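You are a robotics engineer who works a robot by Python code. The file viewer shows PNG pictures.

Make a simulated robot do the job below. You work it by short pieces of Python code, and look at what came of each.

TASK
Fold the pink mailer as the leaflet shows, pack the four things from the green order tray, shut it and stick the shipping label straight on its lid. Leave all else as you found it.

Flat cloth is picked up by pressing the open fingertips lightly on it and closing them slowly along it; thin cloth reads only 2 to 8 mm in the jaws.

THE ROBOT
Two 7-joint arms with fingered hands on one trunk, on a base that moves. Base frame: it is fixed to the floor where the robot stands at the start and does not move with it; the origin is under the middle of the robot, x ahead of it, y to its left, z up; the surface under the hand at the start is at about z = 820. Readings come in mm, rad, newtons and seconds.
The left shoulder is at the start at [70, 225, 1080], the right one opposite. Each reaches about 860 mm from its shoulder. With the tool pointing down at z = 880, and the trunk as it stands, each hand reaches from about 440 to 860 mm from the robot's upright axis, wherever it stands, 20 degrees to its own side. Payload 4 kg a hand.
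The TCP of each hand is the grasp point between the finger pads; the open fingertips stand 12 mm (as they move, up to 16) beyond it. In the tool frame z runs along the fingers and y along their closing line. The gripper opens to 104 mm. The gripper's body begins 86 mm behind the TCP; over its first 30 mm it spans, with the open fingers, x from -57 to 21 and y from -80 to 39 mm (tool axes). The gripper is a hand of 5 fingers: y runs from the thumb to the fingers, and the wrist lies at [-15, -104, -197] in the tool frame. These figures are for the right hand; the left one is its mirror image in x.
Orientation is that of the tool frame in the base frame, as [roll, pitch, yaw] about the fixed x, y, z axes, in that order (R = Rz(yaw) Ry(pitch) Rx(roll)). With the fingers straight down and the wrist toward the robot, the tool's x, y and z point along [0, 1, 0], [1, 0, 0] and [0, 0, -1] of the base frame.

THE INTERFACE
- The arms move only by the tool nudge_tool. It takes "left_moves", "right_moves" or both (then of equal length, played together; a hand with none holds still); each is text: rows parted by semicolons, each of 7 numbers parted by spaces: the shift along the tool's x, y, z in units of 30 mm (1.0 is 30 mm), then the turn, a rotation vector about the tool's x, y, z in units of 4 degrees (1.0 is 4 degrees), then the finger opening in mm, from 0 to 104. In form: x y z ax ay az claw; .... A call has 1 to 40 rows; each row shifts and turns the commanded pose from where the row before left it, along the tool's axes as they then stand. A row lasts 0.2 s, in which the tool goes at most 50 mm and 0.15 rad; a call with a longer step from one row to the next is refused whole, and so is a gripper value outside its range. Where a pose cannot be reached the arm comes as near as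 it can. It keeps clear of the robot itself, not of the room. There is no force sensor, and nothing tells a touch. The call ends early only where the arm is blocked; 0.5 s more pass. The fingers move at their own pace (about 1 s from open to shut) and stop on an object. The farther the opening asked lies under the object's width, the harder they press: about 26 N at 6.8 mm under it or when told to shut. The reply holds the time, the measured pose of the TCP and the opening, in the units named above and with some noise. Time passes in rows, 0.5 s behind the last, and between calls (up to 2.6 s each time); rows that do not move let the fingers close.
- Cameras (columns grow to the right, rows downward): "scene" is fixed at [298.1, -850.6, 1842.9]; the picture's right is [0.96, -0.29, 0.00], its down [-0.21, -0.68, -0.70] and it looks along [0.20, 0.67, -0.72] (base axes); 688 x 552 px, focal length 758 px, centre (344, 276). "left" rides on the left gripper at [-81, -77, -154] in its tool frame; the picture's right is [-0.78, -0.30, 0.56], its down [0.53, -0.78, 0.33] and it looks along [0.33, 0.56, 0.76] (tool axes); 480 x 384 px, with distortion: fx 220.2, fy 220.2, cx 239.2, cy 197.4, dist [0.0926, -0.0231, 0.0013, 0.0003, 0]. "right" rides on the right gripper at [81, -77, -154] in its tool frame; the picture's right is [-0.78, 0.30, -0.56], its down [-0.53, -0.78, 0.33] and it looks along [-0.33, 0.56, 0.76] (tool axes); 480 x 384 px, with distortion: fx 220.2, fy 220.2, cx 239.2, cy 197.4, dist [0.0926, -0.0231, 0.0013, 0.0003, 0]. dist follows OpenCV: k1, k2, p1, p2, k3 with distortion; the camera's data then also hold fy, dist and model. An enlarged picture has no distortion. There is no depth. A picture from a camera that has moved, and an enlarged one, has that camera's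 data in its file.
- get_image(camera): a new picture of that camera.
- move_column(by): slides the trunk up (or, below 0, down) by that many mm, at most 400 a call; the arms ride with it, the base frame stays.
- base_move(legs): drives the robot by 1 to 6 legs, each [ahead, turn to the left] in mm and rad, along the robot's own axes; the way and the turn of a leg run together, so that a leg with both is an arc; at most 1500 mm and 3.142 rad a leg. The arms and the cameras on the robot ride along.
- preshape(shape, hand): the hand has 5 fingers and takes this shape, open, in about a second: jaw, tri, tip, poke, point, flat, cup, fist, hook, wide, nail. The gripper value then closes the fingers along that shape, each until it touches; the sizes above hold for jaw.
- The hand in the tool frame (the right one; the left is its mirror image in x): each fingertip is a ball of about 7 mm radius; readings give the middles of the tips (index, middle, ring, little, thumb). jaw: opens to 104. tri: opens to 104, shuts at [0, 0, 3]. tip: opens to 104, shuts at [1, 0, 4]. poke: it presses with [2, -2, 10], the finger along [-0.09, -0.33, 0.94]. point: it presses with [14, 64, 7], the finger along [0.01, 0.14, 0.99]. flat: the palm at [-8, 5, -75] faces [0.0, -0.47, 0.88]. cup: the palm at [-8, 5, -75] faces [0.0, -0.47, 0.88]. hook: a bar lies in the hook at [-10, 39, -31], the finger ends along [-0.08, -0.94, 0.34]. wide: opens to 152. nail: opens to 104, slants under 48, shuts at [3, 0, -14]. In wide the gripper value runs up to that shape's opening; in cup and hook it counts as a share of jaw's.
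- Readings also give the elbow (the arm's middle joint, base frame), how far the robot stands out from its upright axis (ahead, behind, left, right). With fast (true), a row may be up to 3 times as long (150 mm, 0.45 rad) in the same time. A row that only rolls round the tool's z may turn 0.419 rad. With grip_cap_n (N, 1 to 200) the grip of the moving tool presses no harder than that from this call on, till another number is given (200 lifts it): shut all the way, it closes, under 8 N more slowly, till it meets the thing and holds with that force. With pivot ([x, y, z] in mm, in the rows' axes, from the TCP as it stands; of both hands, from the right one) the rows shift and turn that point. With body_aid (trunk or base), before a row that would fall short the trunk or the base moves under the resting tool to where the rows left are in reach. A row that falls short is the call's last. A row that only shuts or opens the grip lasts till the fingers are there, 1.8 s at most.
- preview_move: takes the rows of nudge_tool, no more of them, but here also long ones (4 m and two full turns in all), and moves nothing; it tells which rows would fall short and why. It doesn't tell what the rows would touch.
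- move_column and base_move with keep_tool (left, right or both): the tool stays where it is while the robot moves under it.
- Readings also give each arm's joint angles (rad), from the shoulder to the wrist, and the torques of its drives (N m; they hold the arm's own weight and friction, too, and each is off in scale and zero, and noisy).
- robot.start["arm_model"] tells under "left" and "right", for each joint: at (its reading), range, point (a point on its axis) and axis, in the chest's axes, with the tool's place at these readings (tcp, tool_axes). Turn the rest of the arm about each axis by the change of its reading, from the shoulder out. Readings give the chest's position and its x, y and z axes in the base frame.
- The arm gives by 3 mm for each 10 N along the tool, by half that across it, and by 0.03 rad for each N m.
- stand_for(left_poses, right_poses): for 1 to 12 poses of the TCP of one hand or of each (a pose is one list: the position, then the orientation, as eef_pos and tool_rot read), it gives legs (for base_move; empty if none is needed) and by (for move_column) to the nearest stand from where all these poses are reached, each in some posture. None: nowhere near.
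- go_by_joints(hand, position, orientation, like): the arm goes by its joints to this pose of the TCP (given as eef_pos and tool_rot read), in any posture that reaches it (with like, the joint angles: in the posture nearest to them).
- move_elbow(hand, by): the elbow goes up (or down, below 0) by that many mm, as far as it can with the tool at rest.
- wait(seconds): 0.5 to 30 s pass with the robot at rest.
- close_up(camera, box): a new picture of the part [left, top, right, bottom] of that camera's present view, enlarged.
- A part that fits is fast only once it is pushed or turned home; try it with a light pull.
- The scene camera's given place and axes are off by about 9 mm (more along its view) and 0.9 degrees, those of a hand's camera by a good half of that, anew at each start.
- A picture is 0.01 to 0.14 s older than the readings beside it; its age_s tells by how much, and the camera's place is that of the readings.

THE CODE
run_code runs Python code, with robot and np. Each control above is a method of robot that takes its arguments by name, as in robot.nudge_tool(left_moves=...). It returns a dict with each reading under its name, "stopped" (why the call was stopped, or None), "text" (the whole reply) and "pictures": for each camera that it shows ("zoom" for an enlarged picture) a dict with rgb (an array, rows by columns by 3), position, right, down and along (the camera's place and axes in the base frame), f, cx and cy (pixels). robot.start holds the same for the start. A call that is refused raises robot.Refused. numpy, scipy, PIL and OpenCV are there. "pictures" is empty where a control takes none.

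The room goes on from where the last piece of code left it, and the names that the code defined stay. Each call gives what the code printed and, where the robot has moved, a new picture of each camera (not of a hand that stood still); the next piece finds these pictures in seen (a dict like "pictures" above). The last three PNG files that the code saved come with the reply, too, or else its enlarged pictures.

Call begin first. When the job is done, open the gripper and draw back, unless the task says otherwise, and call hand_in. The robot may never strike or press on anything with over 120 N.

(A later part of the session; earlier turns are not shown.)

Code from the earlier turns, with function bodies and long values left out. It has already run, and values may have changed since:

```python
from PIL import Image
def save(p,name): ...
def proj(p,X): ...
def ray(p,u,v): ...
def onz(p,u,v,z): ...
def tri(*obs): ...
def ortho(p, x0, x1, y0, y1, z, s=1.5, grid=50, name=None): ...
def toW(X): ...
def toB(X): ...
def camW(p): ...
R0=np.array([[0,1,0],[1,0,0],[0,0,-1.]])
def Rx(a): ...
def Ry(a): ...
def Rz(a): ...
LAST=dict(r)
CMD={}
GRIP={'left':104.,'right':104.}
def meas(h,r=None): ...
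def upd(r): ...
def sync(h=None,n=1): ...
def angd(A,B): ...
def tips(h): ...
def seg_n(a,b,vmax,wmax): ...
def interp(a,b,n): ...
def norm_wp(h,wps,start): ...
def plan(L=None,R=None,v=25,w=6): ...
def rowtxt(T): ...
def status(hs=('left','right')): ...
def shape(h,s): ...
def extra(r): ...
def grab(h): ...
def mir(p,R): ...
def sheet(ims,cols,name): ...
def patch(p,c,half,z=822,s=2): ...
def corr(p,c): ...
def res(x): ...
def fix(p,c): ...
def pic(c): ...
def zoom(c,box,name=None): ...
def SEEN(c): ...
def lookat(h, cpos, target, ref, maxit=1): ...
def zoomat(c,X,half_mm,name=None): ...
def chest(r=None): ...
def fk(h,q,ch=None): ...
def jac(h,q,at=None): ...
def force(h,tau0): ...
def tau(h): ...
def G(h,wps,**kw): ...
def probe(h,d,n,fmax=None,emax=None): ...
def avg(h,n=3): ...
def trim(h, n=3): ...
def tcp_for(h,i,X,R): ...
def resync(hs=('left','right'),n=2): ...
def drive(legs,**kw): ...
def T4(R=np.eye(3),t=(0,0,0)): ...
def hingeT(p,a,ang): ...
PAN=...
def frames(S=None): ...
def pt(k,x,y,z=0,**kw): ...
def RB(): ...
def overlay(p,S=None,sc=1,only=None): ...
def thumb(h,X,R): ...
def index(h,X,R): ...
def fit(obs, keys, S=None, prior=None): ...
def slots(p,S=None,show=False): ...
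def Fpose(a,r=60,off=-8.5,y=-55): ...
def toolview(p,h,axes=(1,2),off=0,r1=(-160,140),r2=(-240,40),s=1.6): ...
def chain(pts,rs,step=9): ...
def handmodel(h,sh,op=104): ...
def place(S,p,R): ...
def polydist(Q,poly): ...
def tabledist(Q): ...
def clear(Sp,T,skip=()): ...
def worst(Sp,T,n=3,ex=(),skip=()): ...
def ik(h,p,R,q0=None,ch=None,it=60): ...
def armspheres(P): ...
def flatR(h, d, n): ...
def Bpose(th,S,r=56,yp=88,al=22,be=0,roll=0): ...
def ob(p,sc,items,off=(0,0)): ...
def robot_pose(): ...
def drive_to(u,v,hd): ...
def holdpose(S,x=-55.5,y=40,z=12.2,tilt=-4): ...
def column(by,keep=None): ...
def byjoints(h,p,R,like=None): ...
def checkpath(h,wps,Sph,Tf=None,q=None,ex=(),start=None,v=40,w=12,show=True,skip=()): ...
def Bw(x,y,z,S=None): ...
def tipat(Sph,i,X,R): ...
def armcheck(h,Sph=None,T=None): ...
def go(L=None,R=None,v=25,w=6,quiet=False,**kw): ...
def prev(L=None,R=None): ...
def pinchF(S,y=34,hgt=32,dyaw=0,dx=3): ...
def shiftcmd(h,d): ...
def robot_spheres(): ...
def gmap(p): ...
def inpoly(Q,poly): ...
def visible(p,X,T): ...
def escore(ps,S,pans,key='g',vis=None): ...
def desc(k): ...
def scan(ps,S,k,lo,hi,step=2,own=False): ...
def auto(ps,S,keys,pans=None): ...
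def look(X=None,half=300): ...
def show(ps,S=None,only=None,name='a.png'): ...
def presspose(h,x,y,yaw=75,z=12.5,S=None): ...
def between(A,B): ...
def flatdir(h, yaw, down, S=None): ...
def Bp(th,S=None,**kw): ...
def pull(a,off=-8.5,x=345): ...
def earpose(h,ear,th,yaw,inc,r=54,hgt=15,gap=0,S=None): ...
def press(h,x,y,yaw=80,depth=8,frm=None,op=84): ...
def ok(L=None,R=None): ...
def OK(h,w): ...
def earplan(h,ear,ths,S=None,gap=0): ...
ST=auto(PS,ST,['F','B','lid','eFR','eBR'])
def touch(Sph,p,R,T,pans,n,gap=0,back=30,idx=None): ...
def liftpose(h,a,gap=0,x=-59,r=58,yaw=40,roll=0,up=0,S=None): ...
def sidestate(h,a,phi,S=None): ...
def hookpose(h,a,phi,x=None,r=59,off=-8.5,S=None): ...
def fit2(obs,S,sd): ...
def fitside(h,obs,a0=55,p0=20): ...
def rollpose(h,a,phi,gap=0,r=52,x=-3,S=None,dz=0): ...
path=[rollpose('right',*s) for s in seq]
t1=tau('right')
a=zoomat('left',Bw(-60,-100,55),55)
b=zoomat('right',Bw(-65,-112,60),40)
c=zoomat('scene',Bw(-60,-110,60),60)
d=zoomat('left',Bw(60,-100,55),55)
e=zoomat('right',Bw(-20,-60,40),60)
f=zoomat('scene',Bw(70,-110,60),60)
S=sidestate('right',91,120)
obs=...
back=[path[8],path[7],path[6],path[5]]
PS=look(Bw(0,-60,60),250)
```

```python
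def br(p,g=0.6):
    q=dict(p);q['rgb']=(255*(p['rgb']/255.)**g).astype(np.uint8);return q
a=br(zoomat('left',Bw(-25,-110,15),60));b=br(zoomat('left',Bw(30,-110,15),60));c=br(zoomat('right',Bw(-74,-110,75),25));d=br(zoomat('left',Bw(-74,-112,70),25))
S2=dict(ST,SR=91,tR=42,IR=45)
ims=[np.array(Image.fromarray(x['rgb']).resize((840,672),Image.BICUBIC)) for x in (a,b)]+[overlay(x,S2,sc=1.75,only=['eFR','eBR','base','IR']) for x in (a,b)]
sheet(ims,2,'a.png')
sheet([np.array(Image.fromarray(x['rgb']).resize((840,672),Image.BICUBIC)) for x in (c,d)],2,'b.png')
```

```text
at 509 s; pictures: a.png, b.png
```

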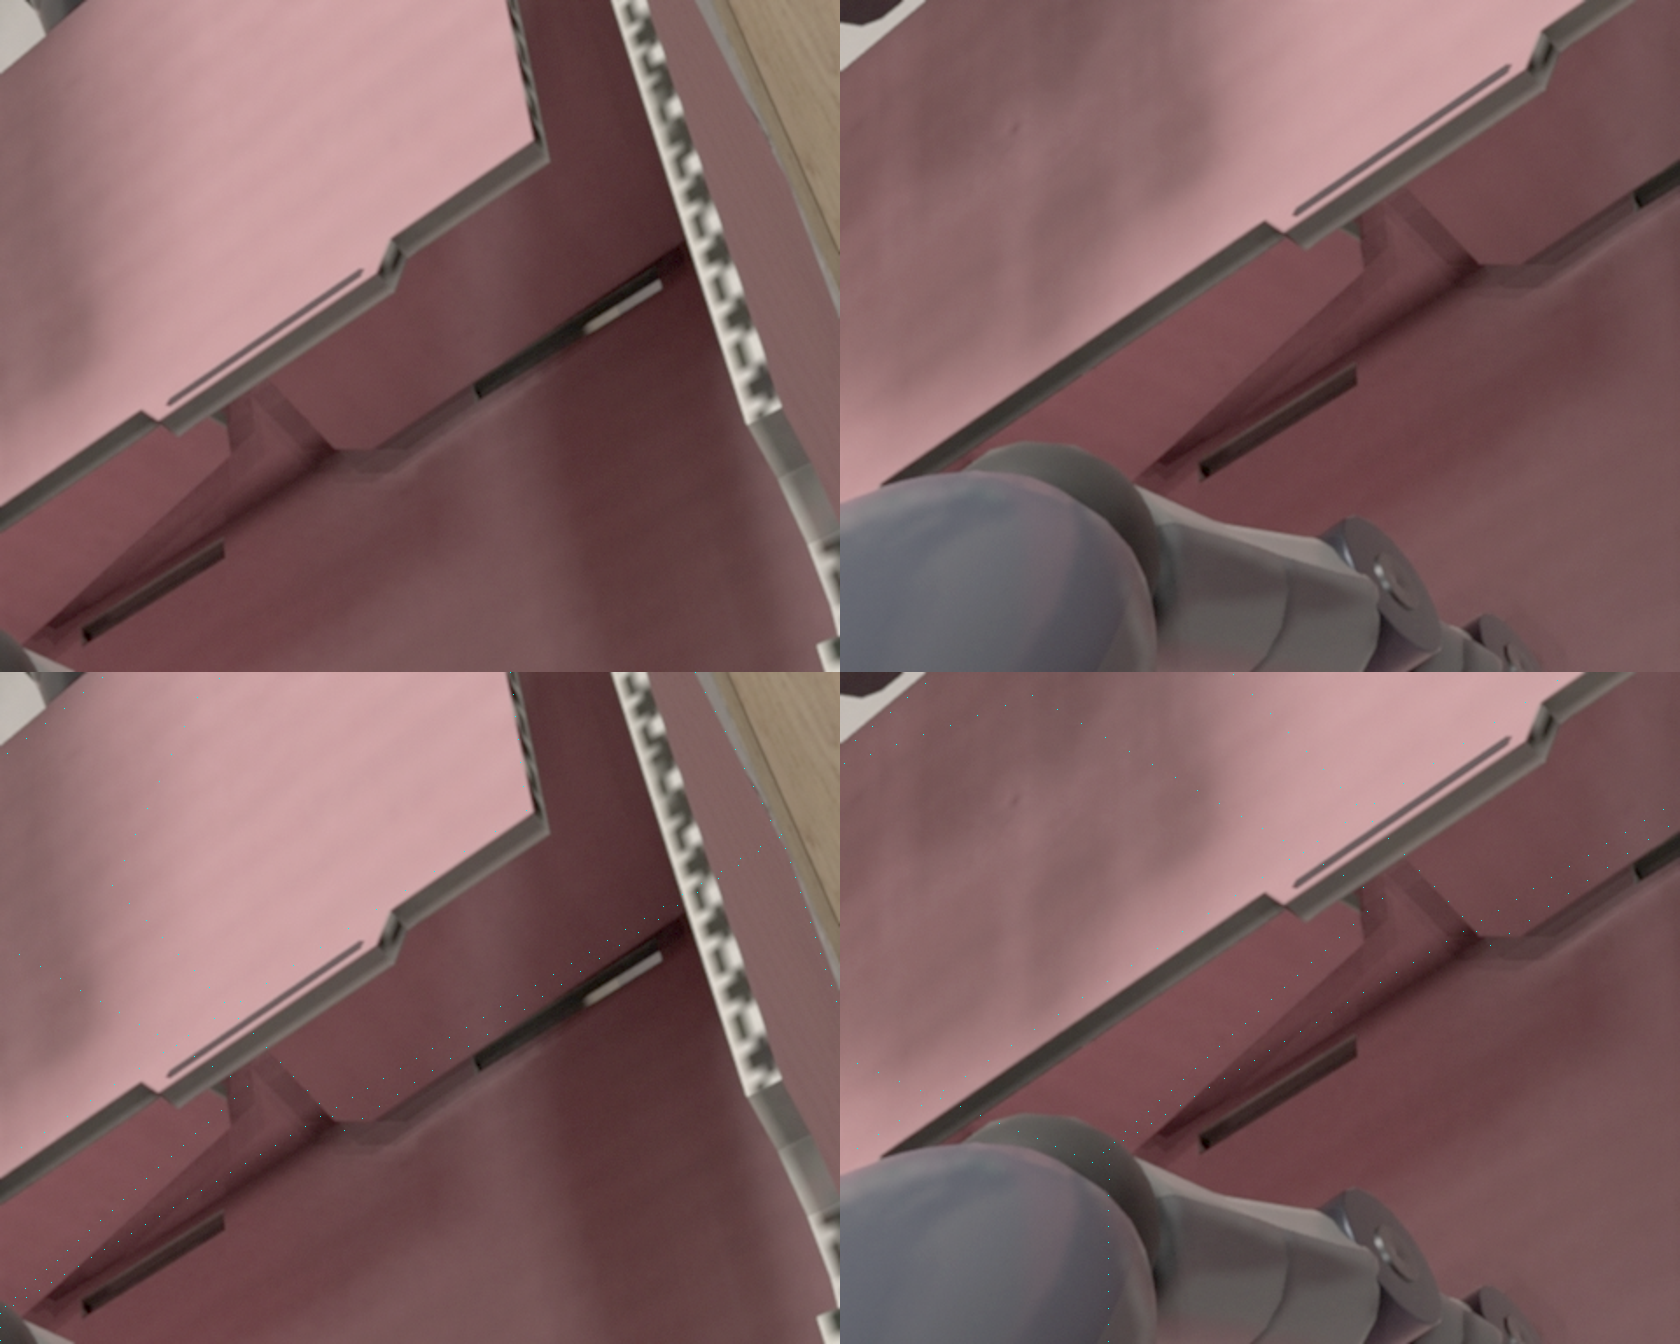

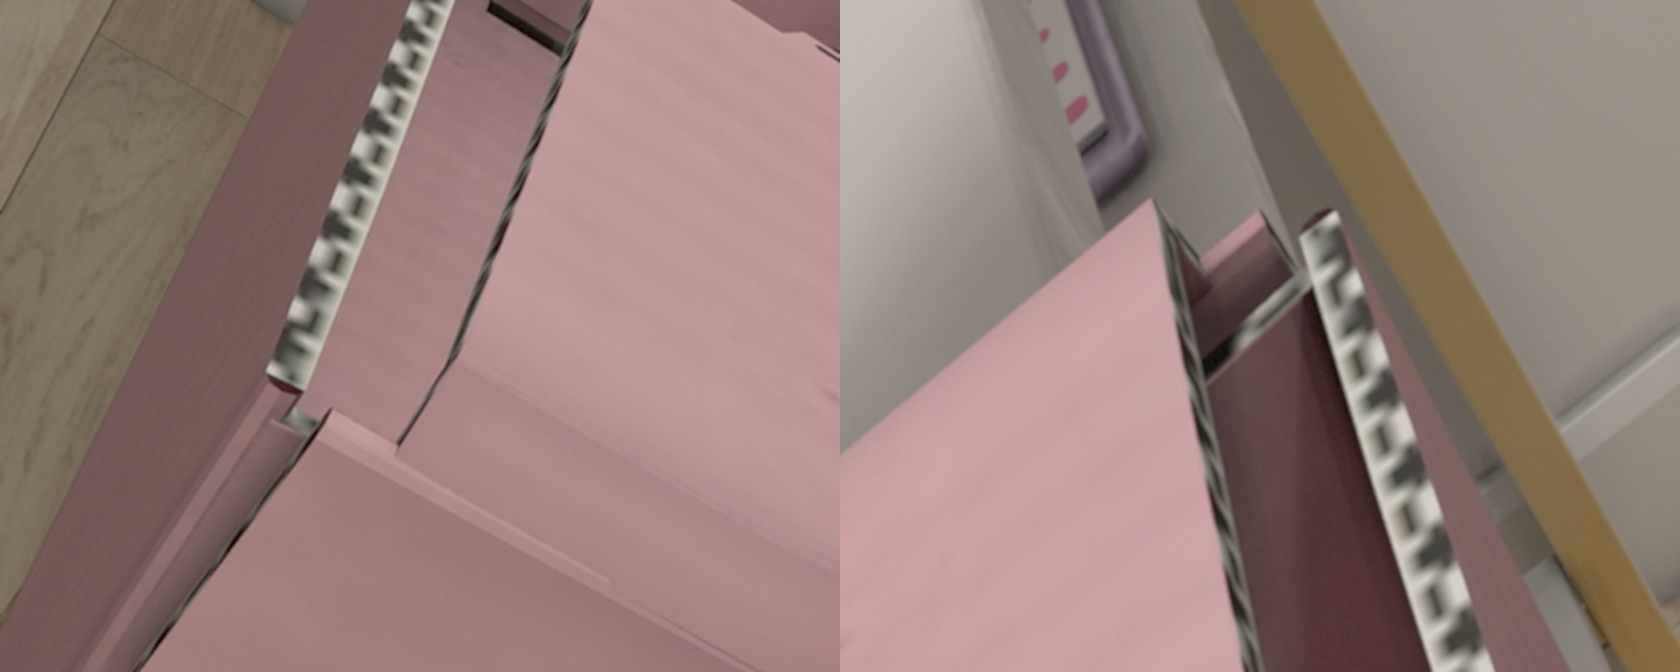

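```python
pL,RL=meas('left');SpL=place(handmodel('left','jaw',83),pL,RL)
for t,i in((40,60),(40,70),(40,79),(45,90),(60,60),(67,67),(75,75)):
    S=dict(ST,SR=91,tR=t,IR=i);T=frames(S)
    d=clear(SpL,T)['IR']
    e={}
    for k,P in(('eFR',[(-146,-116),(-144,-166),(-132,-189)]),('eBR',[(146,-116),(143,-166),(131,-189)])):
        X=np.vstack([np.linspace((T[k]@[*P[j],0,1])[:3],(T[k]@[*P[j+1],0,1])[:3],20) for j in(0,1)])
        e[k]=[round(float(polydist((X-T[q][:3,3])@T[q][:3,:3],PAN[q][3]).min()),1) for q in('tR','IR')]
    print(t,i,'left hand clearance %.1f'%d.min(),d.argmin(),e)
print(np.round(pt('eFR',-144,-166,0)-Bw(0,0,0),1),np.round(pt('eBR',143,-166,0)-Bw(0,0,0),1))
```

```text
40 60 left hand clearance 8.6 35 {'eFR': [3.9, 5.3], 'eBR': [1.2, 1.2]}
40 70 left hand clearance 6.6 36 {'eFR': [3.9, 4.2], 'eBR': [1.2, 1.1]}
40 79 left hand clearance 11.9 37 {'eFR': [3.9, 3.0], 'eBR': [1.2, 0.9]}
45 90 left hand clearance 24.3 38 {'eFR': [3.9, 0.8], 'eBR': [0.7, 0.6]}
60 60 left hand clearance 10.9 37 {'eFR': [3.4, 2.0], 'eBR': [0.0, 1.0]}
67 67 left hand clearance 22.2 38 {'eFR': [3.2, 0.4], 'eBR': [0.0, 1.2]}
75 75 left hand clearance 38.6 39 {'eFR': [2.8, 0.1], 'eBR': [0.0, 1.4]}
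[ -34.6 -107.9   70.8] [  36.9 -115.1   75.9]
at 509 s; pictures: none, as the robot has not moved
```

```python
ST.update(SR=91,tR=40,IR=47)
def earpinch(B,op,along=55,hgt=42,tilt=20,S=None,dy=-2,e=None):
    S=dict(S or ST,B=B)
    if e is not None: S['eBL']=e
    X=(frames(S)['eBL']@[76+hgt,116+along,0,1])[:3]
    R=Rz(S['yaw'])@Ry(-(tilt+(B-78)*0.5))@Rz(-90)@R0
    return (X+RB()@[0,dy,0],R,op)
w0=earpinch(78,44);print(w0[0],w0[1].round(2))
up=np.array([0,0,1.])
pl=CMD['left'][0]
wl=[(pl+[0,0,25],),(pl+[-3,15,40],CMD['left'][1],60),(pl+[-8,20,95],CMD['left'][1],50),(w0[0]-w0[1][:,2]*60,w0[1],44),w0,earpinch(78,3),earpinch(84,3),earpinch(91,3)]
Tf=lambda i: frames(dict(ST,B={6:84,7:91}.get(i,78)))
checkpath('left',wl,lambda o:handmodel('left','jaw',o),Tf)
print(ok(L=wl))
p=gmap(zoomat('scene',Bw(80,0,150),230));show([p],only=['lid','tuck','dL','dR','B','eBL','eFL','F']);Image.fromarray(overlay(p,None,sc=1.6)).save('a.png')
```

```text
[456.252 147.073 874.113] [[ 0.94 -0.04  0.34]
 [-0.03 -1.   -0.01]
 [ 0.34  0.   -0.94]]
0 q [ 1.1   0.54 -1.3   1.59  1.48 -1.   -0.52] err 0.0 marg 0.93 (9.8, 'IR', 35) (107.6, 'dL', 20)
1 q [ 1.12  0.58 -1.29  1.63  1.51 -1.02 -0.52] err 0.0 marg 0.88 (26.6, 'IR', 34) (115.3, 'dL', 20)
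2 q [ 1.2   0.62 -1.25  1.7   1.56 -1.1  -0.45] err 0.0 marg 0.81 (29.1, 'eFL', 4) (127.3, 'dL', 20)
3 q [ 1.16  0.82 -1.2   1.82  1.52 -1.   -0.85] err 0.0 marg 0.70 (30.1, 'eFL', 4) (158.9, 'dL', 20)
4 q [ 1.09  0.76 -1.25  1.68  1.51 -0.91 -0.97] err 0.0 marg 0.76 (18.1, 'lid', 3) (139.8, 'dL', 20)
5 q [ 1.09  0.77 -1.25  1.68  1.51 -0.91 -0.97] err 0.0 marg 0.83 (-1.3, 'eBL', 4) (139.8, 'dL', 20)
6 q [ 1.07  0.79 -1.26  1.74  1.45 -0.85 -0.94] err 0.0 marg 0.77 (-1.3, 'eBL', 4) (132.5, 'dL', 20)
7 q [ 1.04  0.82 -1.28  1.79  1.36 -0.78 -0.92] err 0.0 marg 0.72 (-1.3, 'eBL', 4) (123.9, 'dL', 20)
None
at 509 s; pictures: scene, a.png
```

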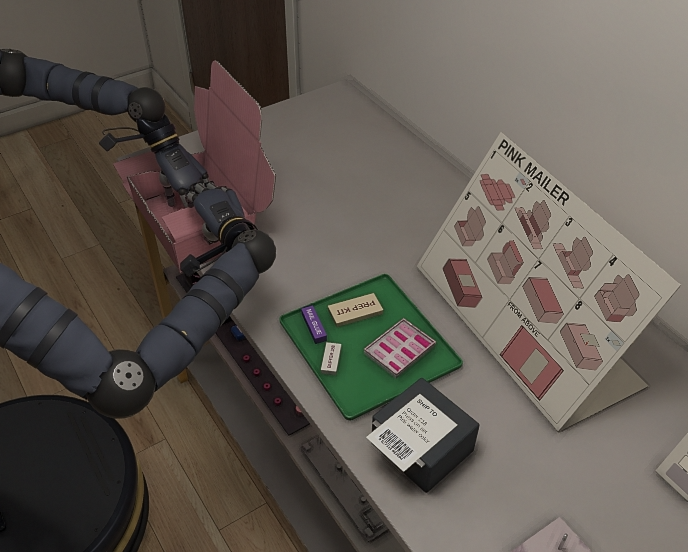

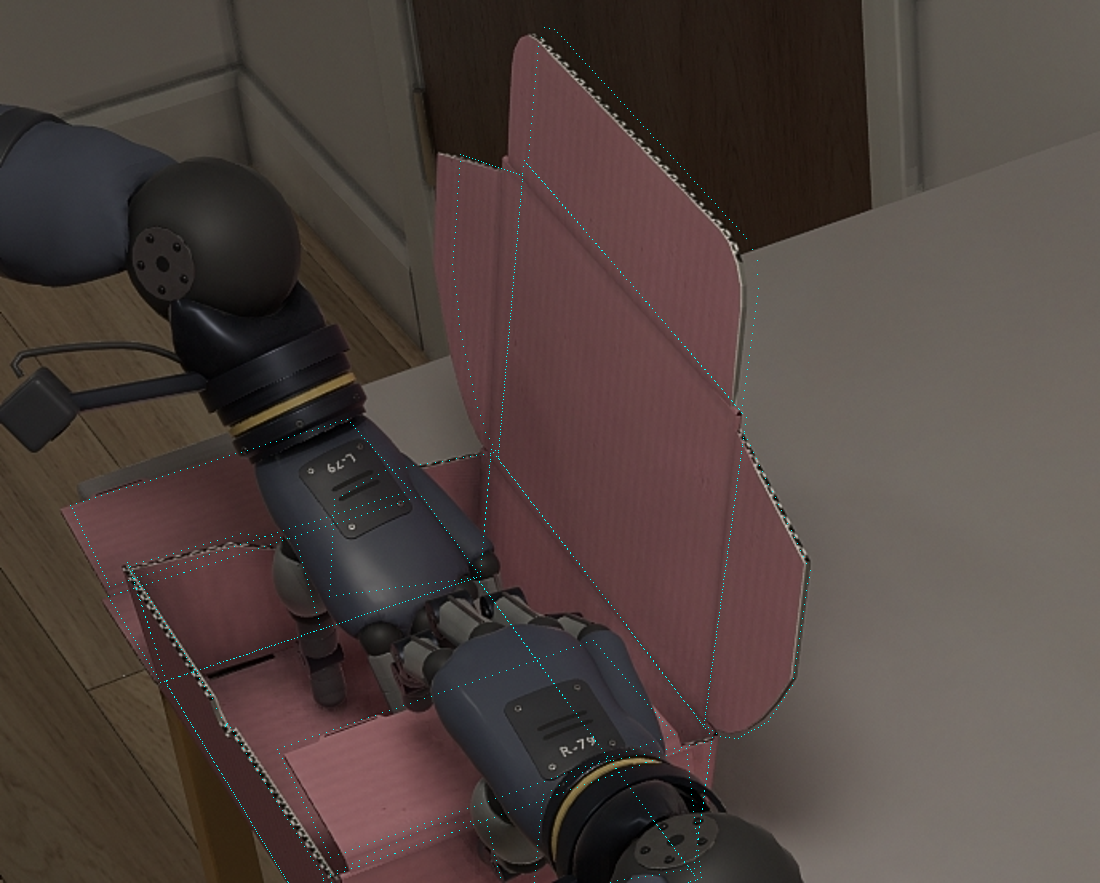

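```python
t0=tau('right')
go(R=[path[6],path[7],rollpose('right',91,102)],v=10,w=4);print(force('right',t0))
go(L=wl[:3],v=8);print(force('right',t0))
PS=look(Bw(30,0,110),260)
obs=slots(PS[0],show=True)+slots(PS[2],show=True)+slots(PS[1],show=True)
S=fit(obs,['u','v','yaw'],dict(ST,tR=40,IR=62))
S=auto(PS,S,['B','F','SR','IR','eBL','eFL'])
show(PS,S)
```

```text
right pos [405.  -62.  887.3] err [1.4 0.4 1.7] ang 0.2 open 55.0 jaw q [ 0.86  0.79 -0.98  1.63  1.93 -1.02 -1.08]
[-4.006 -5.361  4.108]
left pos [406.6  75.5 920.7] err [-2.2 -0.1 -0.4] ang 0.3 open 50.1 jaw q [ 1.17  0.61 -1.22  1.72  1.53 -1.11 -0.43]
[-4.104 -1.521  2.631]
(-40, -113.7) [365.027 -73.89  822.1  ] 0.04
(-40, 113.7) [397.28 159.86 822.1 ] 0.36
(40, -113.7) [444.975 -78.793 822.1  ] 0.39
(40, 113.7) [467.727 152.457 822.1  ] 0.64
(-40, -113.7) [366.027 -86.39  822.1  ] 0.25
(-40, 113.7) [387.78 154.36 822.1 ] 0.88
(40, -113.7) [467.475 -91.293 822.1  ] 0.26
(40, 113.7) [467.727 152.457 822.1  ] 0.45
(-40, -113.7) [370.027 -81.39  822.1  ] 0.46
(-40, 113.7) [384.78 158.36 822.1 ] 0.66
(40, -113.7) [447.475 -83.293 822.1  ] 0.57
(40, 113.7) [476.727 135.957 822.1  ] 0.19
{'u': 420.1, 'v': 38.8, 'yaw': -3.5} res [-0.9 -0.   0.8  1.8]
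{'B': 78.3, 'F': 88.8, 'SR': 87.7, 'IR': 68.0, 'eBL': 88.0, 'eFL': 93.6}
at 514 s; pictures: scene, right, left, a.png
```

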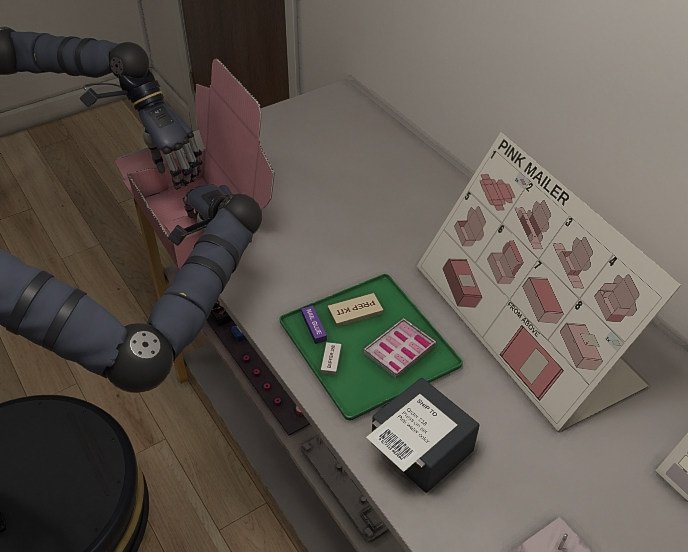

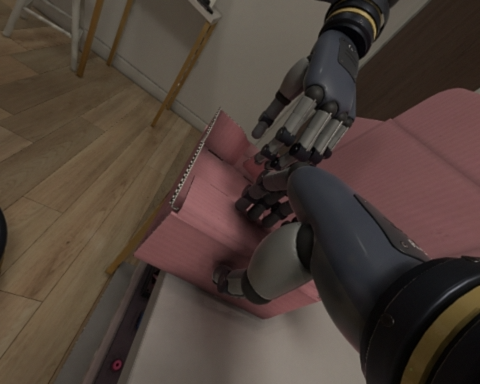

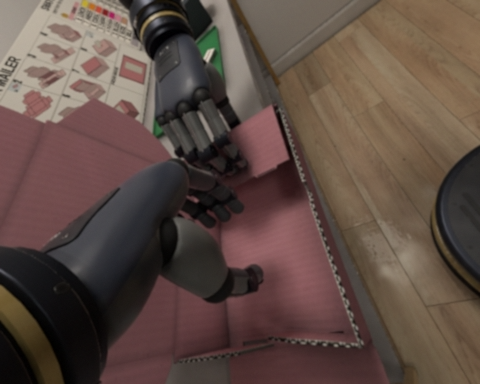

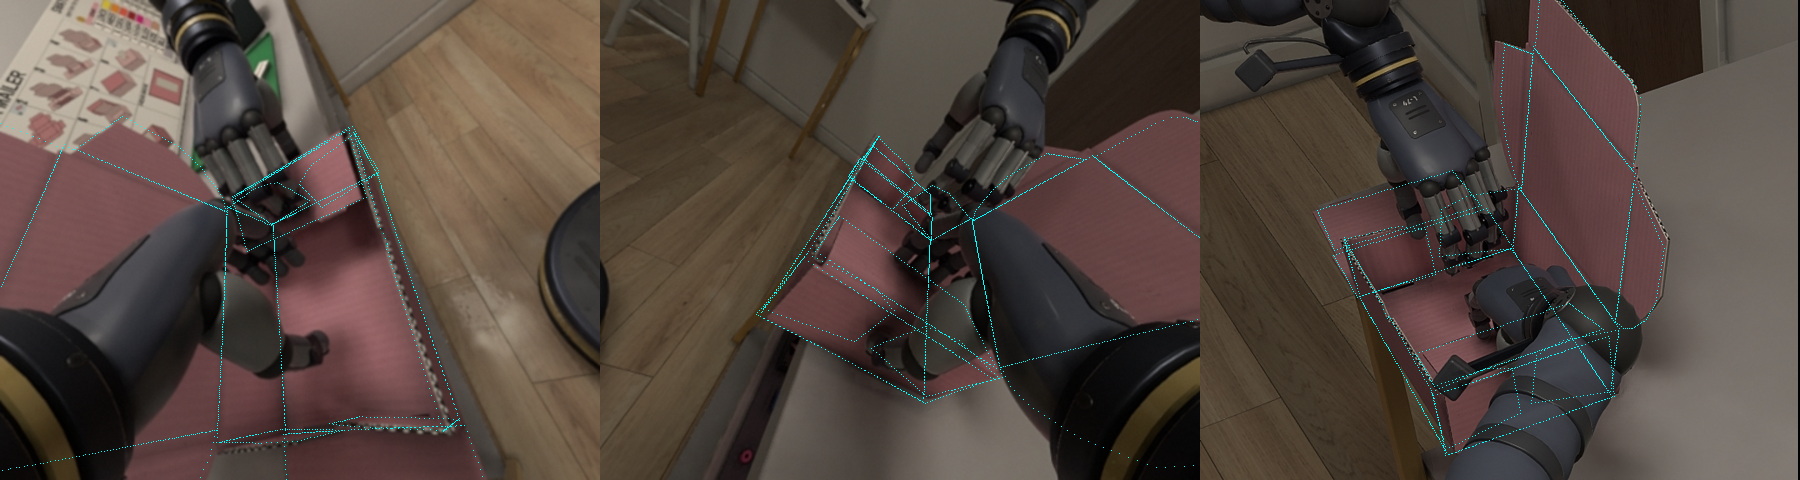

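```python
ST.update(u=S['u'],v=S['v'],yaw=-3,SR=87,IR=66)
w0=earpinch(78,44)
w=[(w0[0]-w0[1][:,2]*60,w0[1],44)];ok(L=w);go(L=w)
a=br(zoomat('left',Bw(0,105,45),120));b=br(zoomat('scene',Bw(0,105,45),120));c=br(zoomat('right',Bw(-40,-115,45),100));d=br(zoomat('left',Bw(-40,-115,45),100))
sheet([overlay(x,None,sc=900/x['rgb'].shape[1],only=['base','F','B','eFL','eBL','SR','IR']) for x in(a,b,c,d)],2,'a.png')
```

```text
left pos [432.4 153.  930.2] err [-4.2 -0.6 -0.3] ang 0.3 open 44.0 jaw q [ 1.14  0.83 -1.18  1.83  1.54 -1.02 -0.88]
at 515 s; pictures: scene, left, a.png
```

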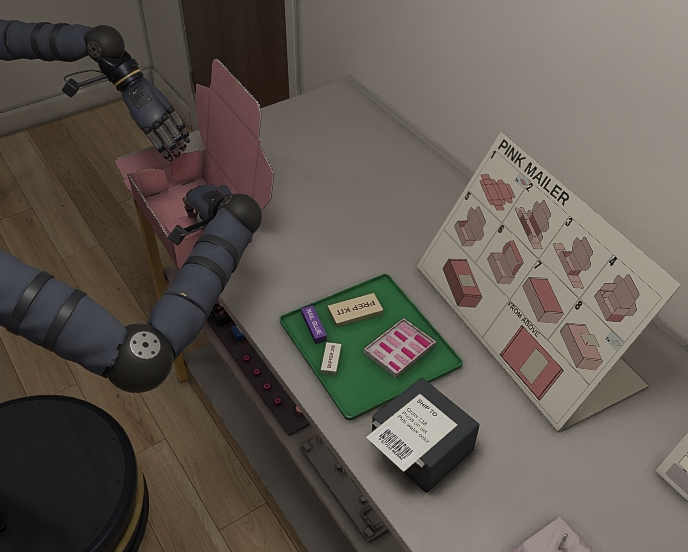

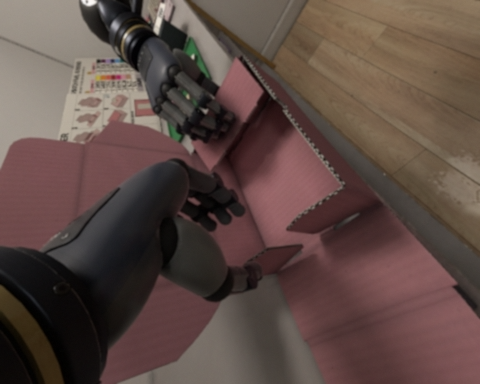

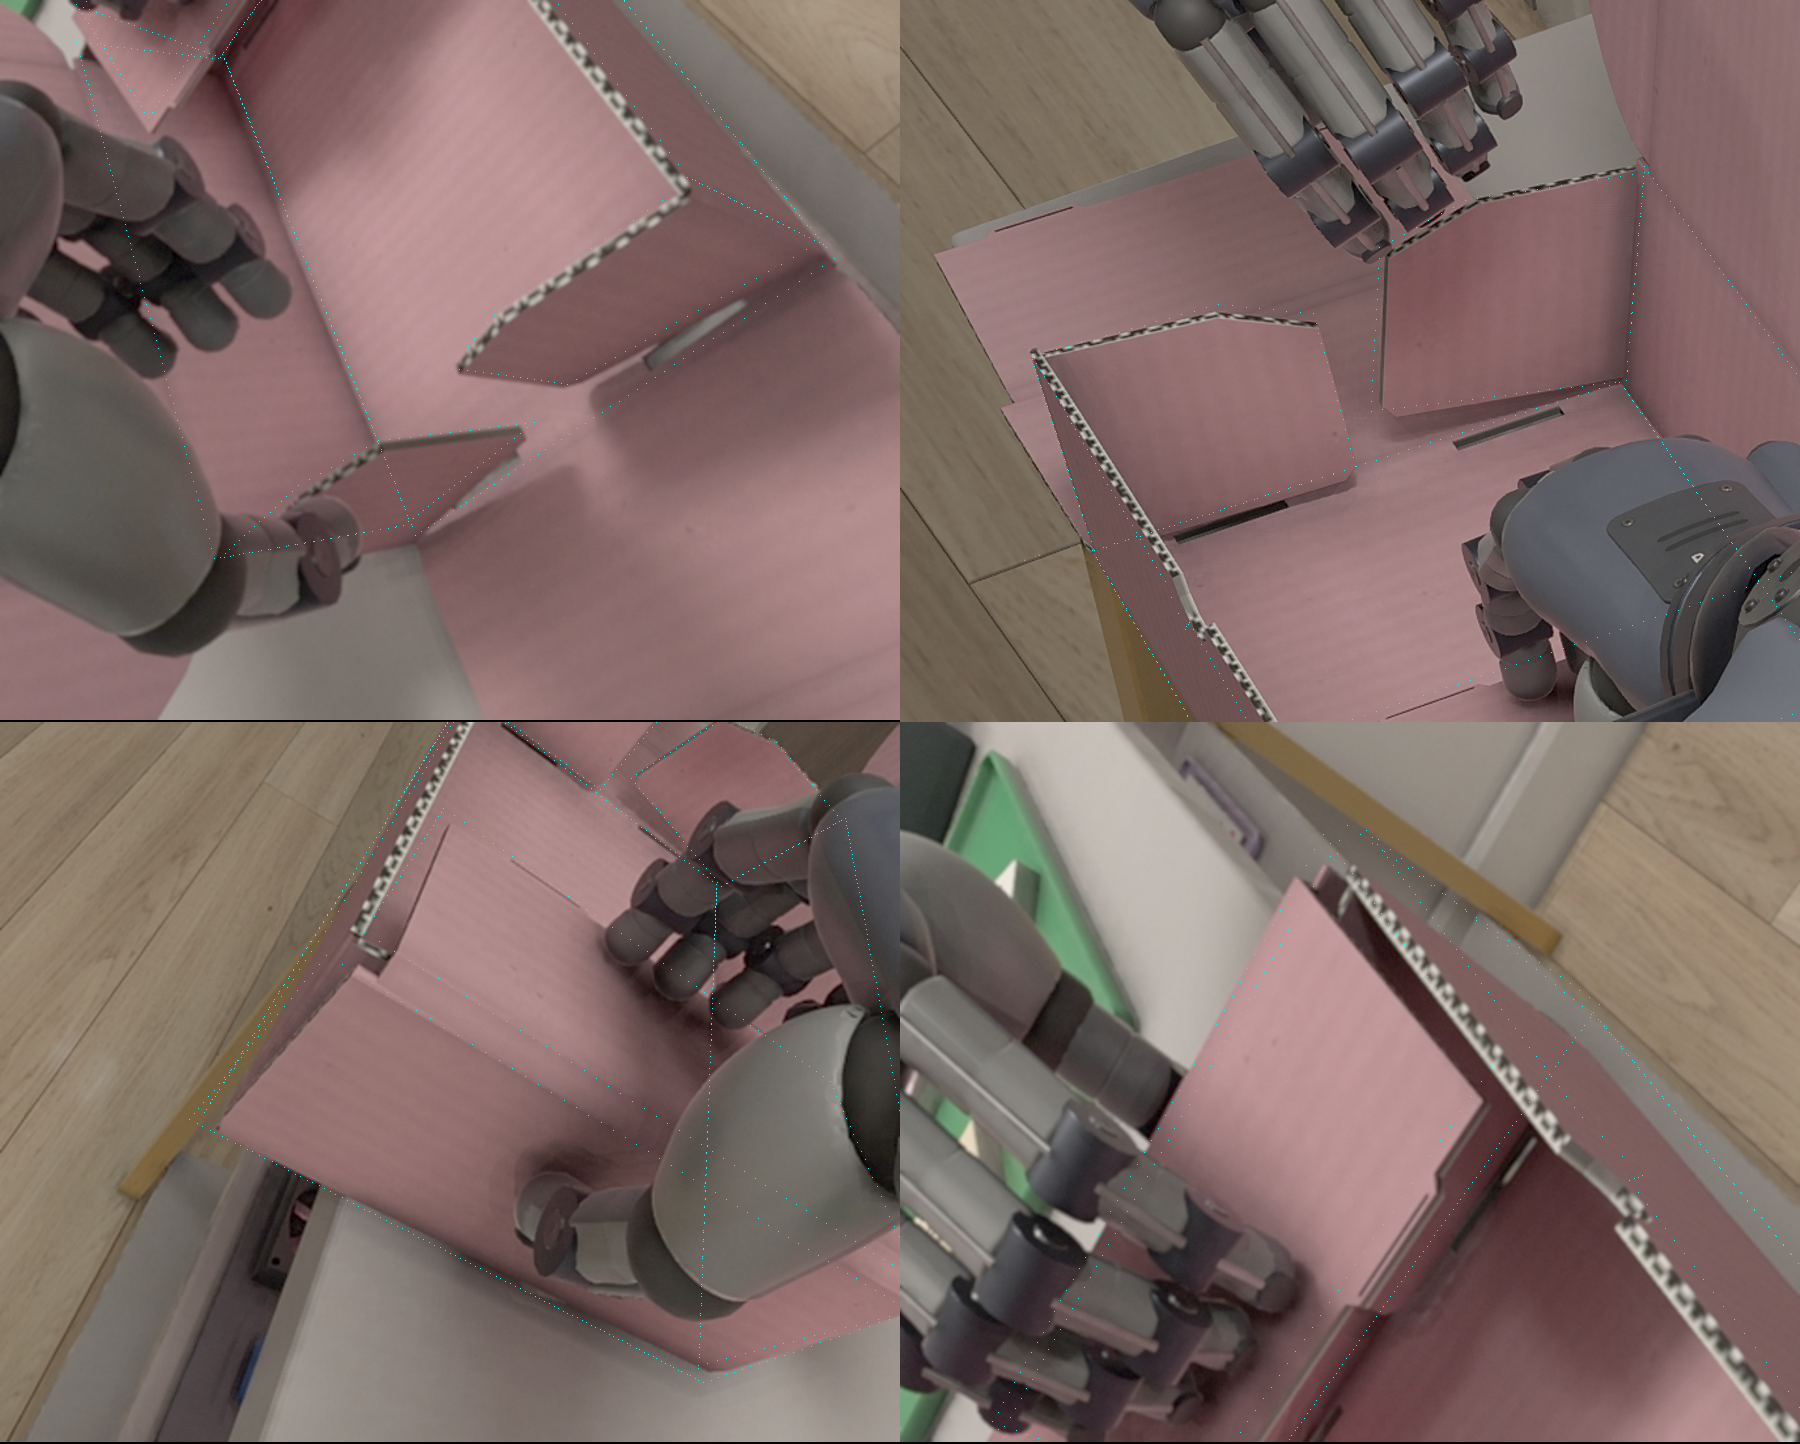

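```python
obs=slots(b,show=True)+slots(c)+slots(d,show=True)
k=900/480
obs+=[(c,'SR',(-78,-120),(220/k,(1130-721)/k)),(c,'SR',(78,-120),(718/k,(1370-721)/k)),(c,'SR',(-78,-192),(357/k,(966-721)/k)),(d,'SR',(-78,-192),((1318-900)/k,(868-721)/k)),(c,'F',(-148,-116),(357/k,(932-721)/k)),(d,'F',(-148,-116),((1350-900)/k,(870-721)/k)),(a,'F',(-148,116),(688/k,185/k))]
S=fit(obs,['u','v','yaw','SR','F'],ST);ST.update(S)
w0=earpinch(78,44);w0=(w0[0]+[3,0,0],)+w0[1:]
ok(L=[w0]);go(L=[w0],v=12)
go(L=[(CMD['left'][0],CMD['left'][1],0)],grip_cap_n=30)
print(np.round(tips('left'),1))
PS=look(Bw(30,0,110),260);show(PS)
```

```text
(-40, 113.7) [387.632 153.967 822.1  ] 0.87
(40, 113.7) [467.522 151.78  822.1  ] 0.95
(-40, -113.7) [383.731 -70.121 822.1  ] 0.8
{'u': 425.0, 'v': 41.5, 'yaw': -1.6, 'SR': 87.1, 'F': 85.6} res [-1.  -4.1 -0.9 -3.9  1.9 -4.8  1.  -0.3  2.4  1.7  4.7  3.   5.  -2.1  2.9  1.6 -0.2 -4.  -0.9 -1.1]
left pos [459.3 156.1 873. ] err [-2.9  0.  -1.1] ang 0.3 open 44.0 jaw q [ 1.06  0.77 -1.2   1.68  1.5  -0.93 -0.98]
left pos [459.2 155.8 872.5] err [-3.  -0.3 -1.6] ang 0.2 open 0.1 jaw q [ 1.06  0.77 -1.2   1.68  1.5  -0.93 -0.98]
[[454.5 153.  866.3]
 [470.9 152.5 873.3]
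 [484.3 152.3 881.3]
 [494.7 153.3 897.6]
 [459.1 165.4 869.6]]
at 519 s; pictures: scene, left, a.png
```

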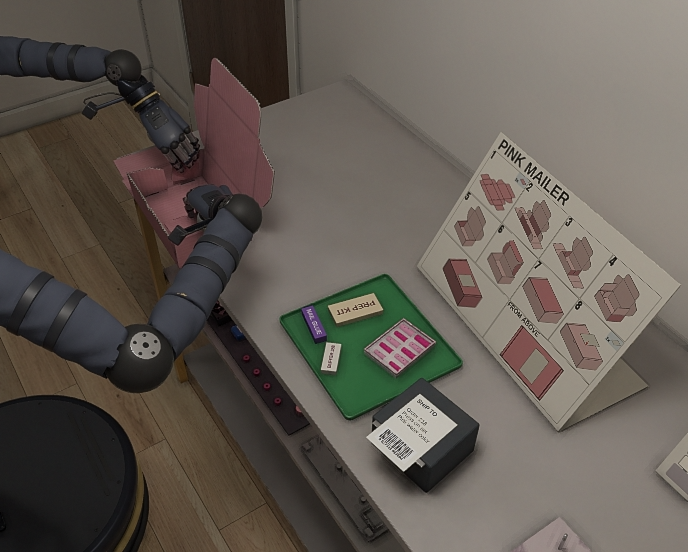

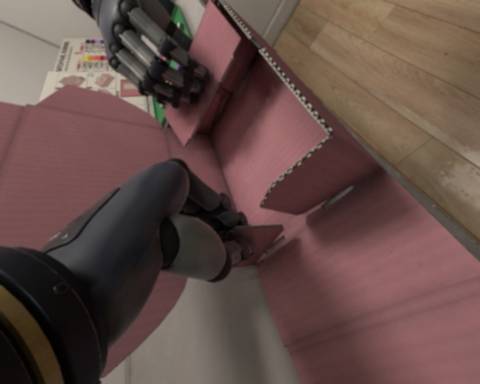

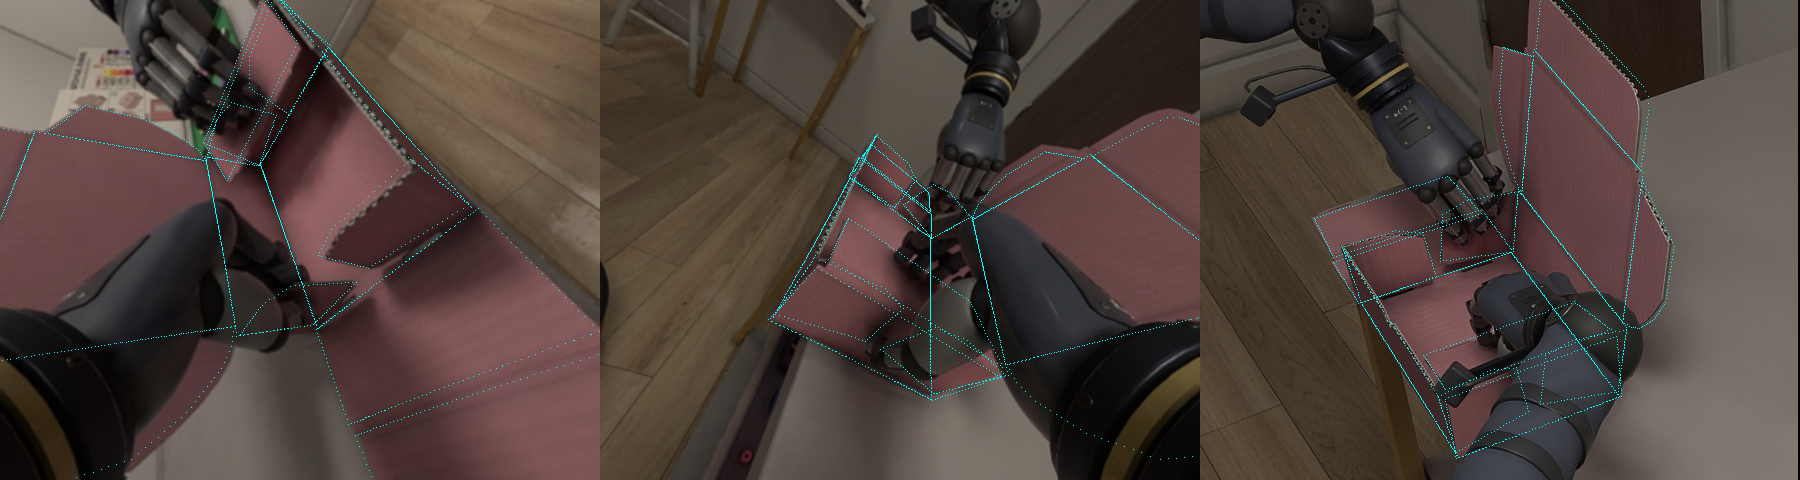

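```python
from scipy.spatial.transform import Rotation as Rot
def about(pose,c,axis,deg):
    Q=Rot.from_rotvec(np.array(axis,float)/np.linalg.norm(axis)*np.radians(deg)).as_matrix()
    return (np.array(c)+Q@(pose[0]-np.array(c)),Q@pose[1])
P0=CMD['left'];cB=Bw(76,0,0);aB=RB()@[0,-1,0]
tL0=tau('left')
w=[about(P0,cB,aB,d) for d in(4,8,12,14)];w=[(p-[0,0,i*1.0],R) for i,(p,R) in enumerate(w,1)]
ok(L=w)
for x in w:
    go(L=[x],v=6,w=3);print(force('left',tL0).round(1))
PS=look(Bw(30,0,110),260);S=auto(PS,dict(ST,B=89),['B']);show(PS,S)
```

```text
left pos [456.8 155.1 867.5] err [-1.8 -1.1 -2.6] ang 0.7 open 0.1 jaw q [ 1.03  0.8  -1.2   1.73  1.44 -0.87 -0.97]
[ 2.1 -1.1  0.6]
left pos [452.8 154.5 865.1] err [-2.5 -1.8 -0.7] ang 0.5 open 0.1 jaw q [ 0.99  0.83 -1.21  1.79  1.35 -0.8  -0.95]
[ 2.2 -1.1  1.6]
left pos [450.1 155.6 861.3] err [-2.1 -0.8  0.1] ang 0.1 open 0.1 jaw q [ 0.96  0.85 -1.21  1.84  1.25 -0.74 -0.92]
[ 5.8 -1.5  4.6]
left pos [449.6 155.5 860.8] err [-1.1 -0.9  2.4] ang 0.6 open 0.1 jaw q [ 0.94  0.86 -1.21  1.86  1.21 -0.7  -0.92]
[ 8.8 -1.8  8.4]
{'B': 92.0}
at 522 s; pictures: scene, left, a.png
```

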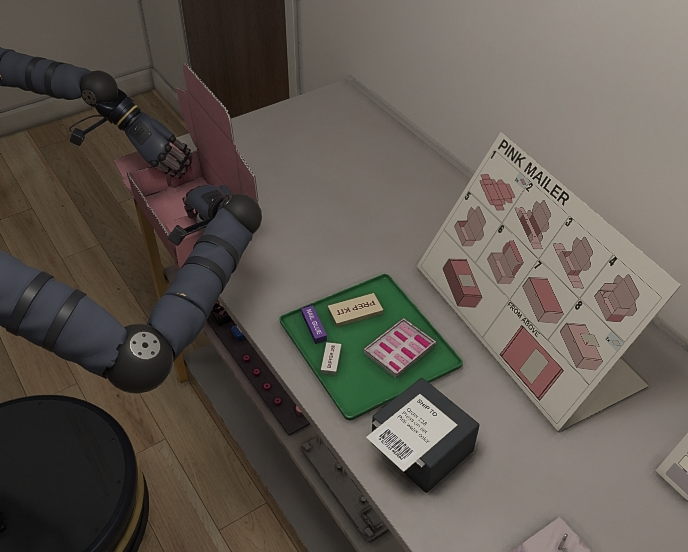

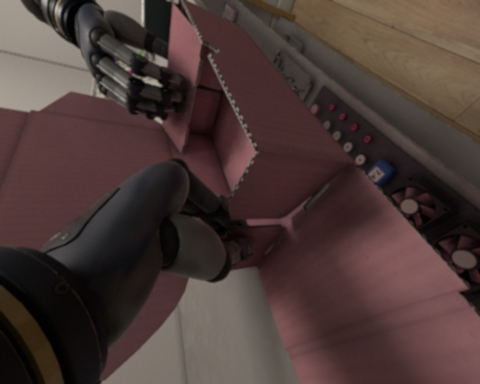

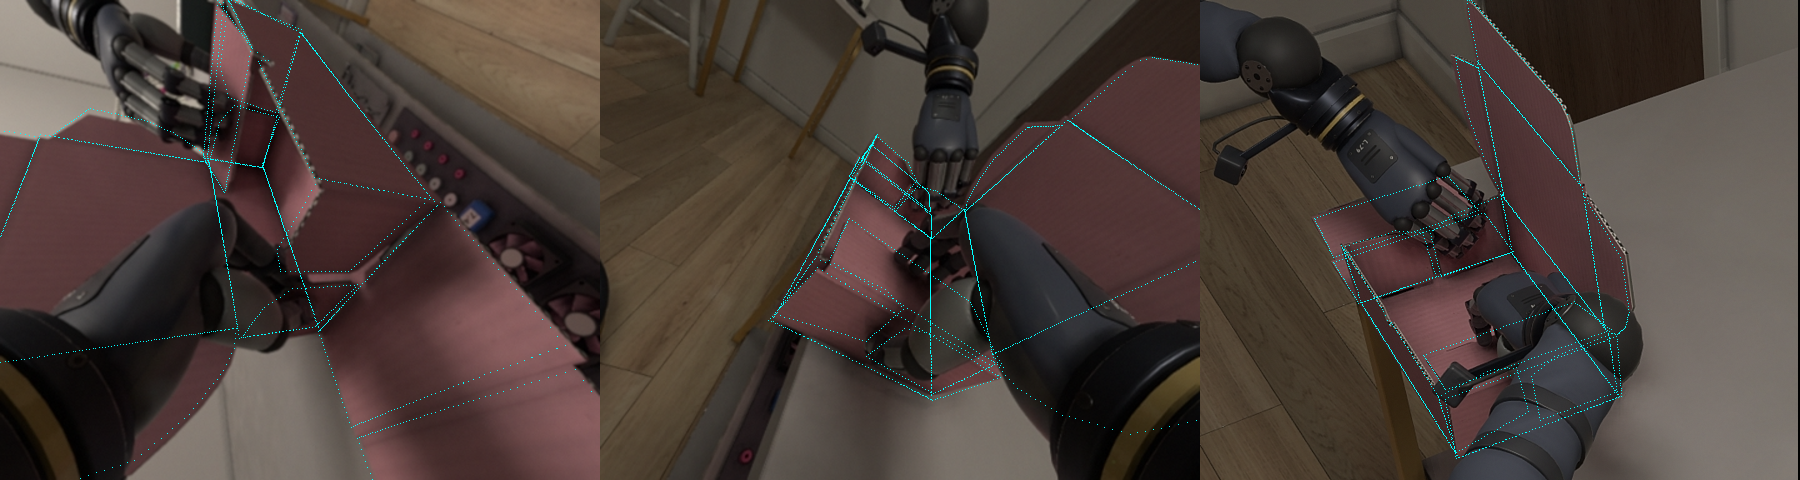

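```python
ST['B']=91
def steps(h,W,fmax=14,t0=None,v=8,w=4,**kw):
    t0=tau(h) if t0 is None else t0
    for i,x in enumerate(W):
        G(h,[x],v=v,w=w,quiet=True,**kw);f=force(h,t0);e=meas(h)[0]-CMD[h][0]
        print(i,'err',e.round(1),'F',f.round(1),'open',LAST[h+'_opening'],'/%.0f'%GRIP[h])
        if np.linalg.norm(f)>fmax: print('force limit');return i
    return None
W=[rollpose('right',a,p) for a,p in((89,105),(90,112),(90.5,120),(90.5,127),(90.5,135),(90.5,142),(90.5,150))]
ok(R=W);tR0=tau('right')
r=steps('right',W,t0=tR0,grip_cap_n=25)
PS=look(Bw(0,-60,60),250);show(PS,sidestate('right',90.5,150),only=['SR','tR','IR','F','base'])
zoomat('left',Bw(0,-105,40),110,'b.png');zoomat('right',Bw(0,-115,40),110,'c.png')
```

```text
0 err [ 0.4 -1.7 -0.7] F [-1.5 -4.2  0. ] open 55.0 /55
1 err [ 1.2 -1.2 -1.6] F [-1.4 -5.3  1.6] open 51.7 /54
2 err [ 0.7 -1.6  0.4] F [-1.3 -5.5  2.4] open 47.6 /51
3 err [ 1.9 -2.7  1.3] F [-2.3 -6.   2.9] open 44.9 /48
4 err [ 1.8 -0.9  0.6] F [-0.8 -4.1  1.5] open 40.6 /44
5 err [ 2.2 -0.3  0.4] F [-3.  -6.6  4.2] open 36.6 /40
6 err [ 0.2  0.9 -0.2] F [-1.7 -3.9  0.4] open 31.9 /35
at 528 s; pictures: scene, right, a.png, b.png, c.png
```

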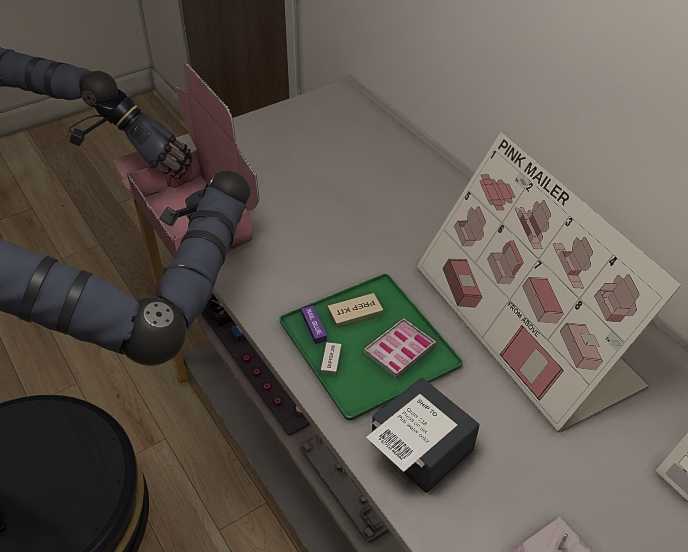

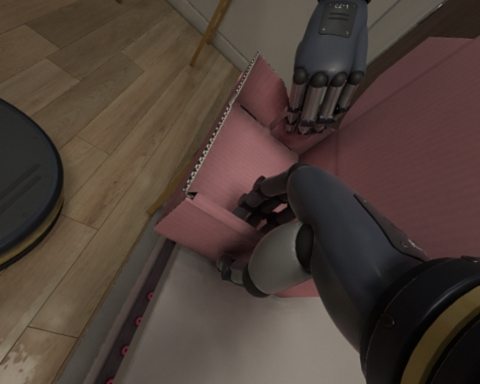

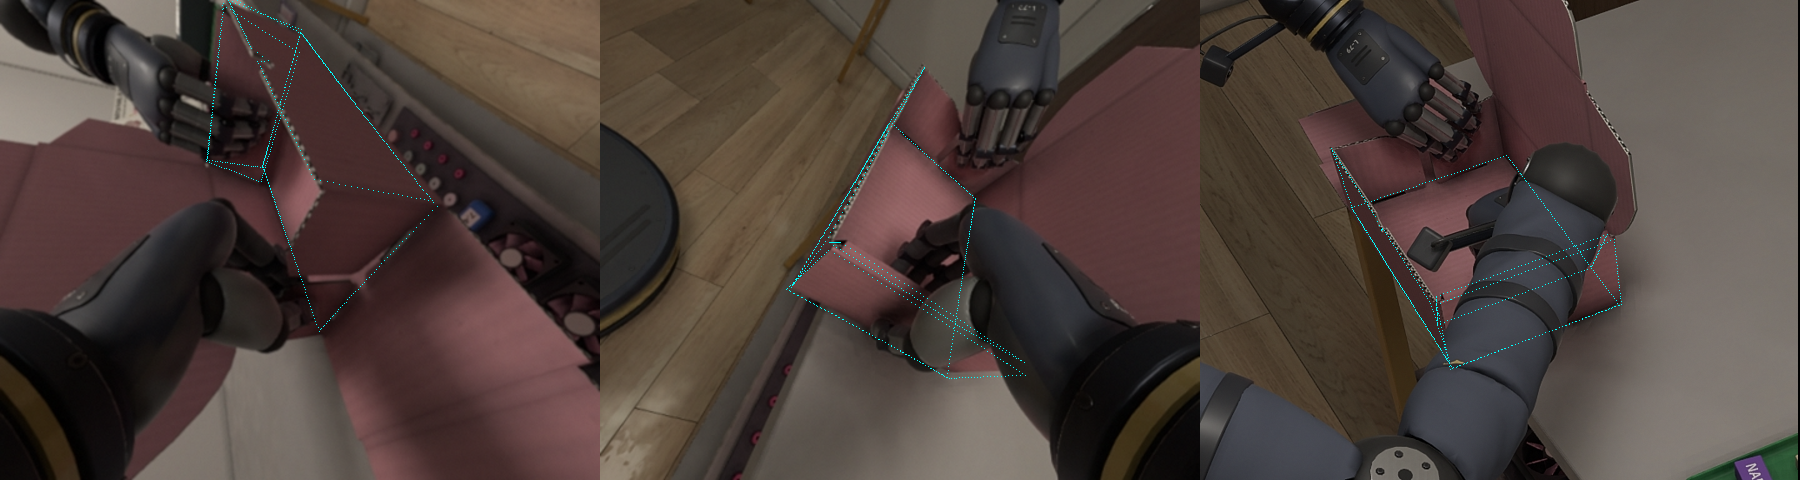

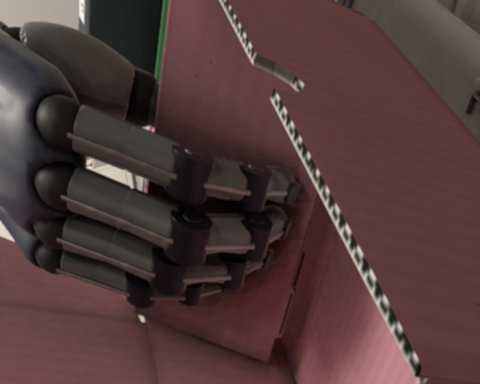

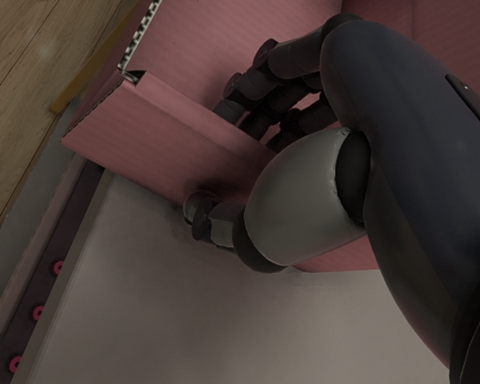

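```python
W=[rollpose('right',a,p) for a,p in((90,158),(90,165),(90,172),(90,180))]
ok(R=W)
r=steps('right',W,t0=tR0,fmax=18)
print(np.round(tips('right'),1))
a=br(zoomat('left',Bw(30,-110,15),70));b=br(zoomat('right',Bw(-60,-115,60),60));c=br(zoomat('scene',Bw(0,-115,40),120))
sheet([overlay(x,sidestate('right',90,180),sc=600/x['rgb'].shape[1],only=['base','F','SR','IR']) for x in(a,b,c)],3,'a.png')
```

```text
0 err [ 1.  -2.  -1.8] F [-1.5 -6.9  1. ] open 27.5 /28
1 err [-0.2 -0.4  1.2] F [-2.6 -6.3  2.8] open 22.6 /23
2 err [ 0.6  0.3 -0.4] F [-2.4 -5.8  2.1] open 19.1 /17
3 err [1.  2.  1.5] F [-2.8 -4.2  5.8] open 14.9 /10
[[404.4 -59.8 845.3]
 [420.  -60.2 844.7]
 [437.  -58.9 847.8]
 [451.2 -59.4 858.9]
 [407.8 -80.1 847.4]]
at 531 s; pictures: scene, right, a.png
```

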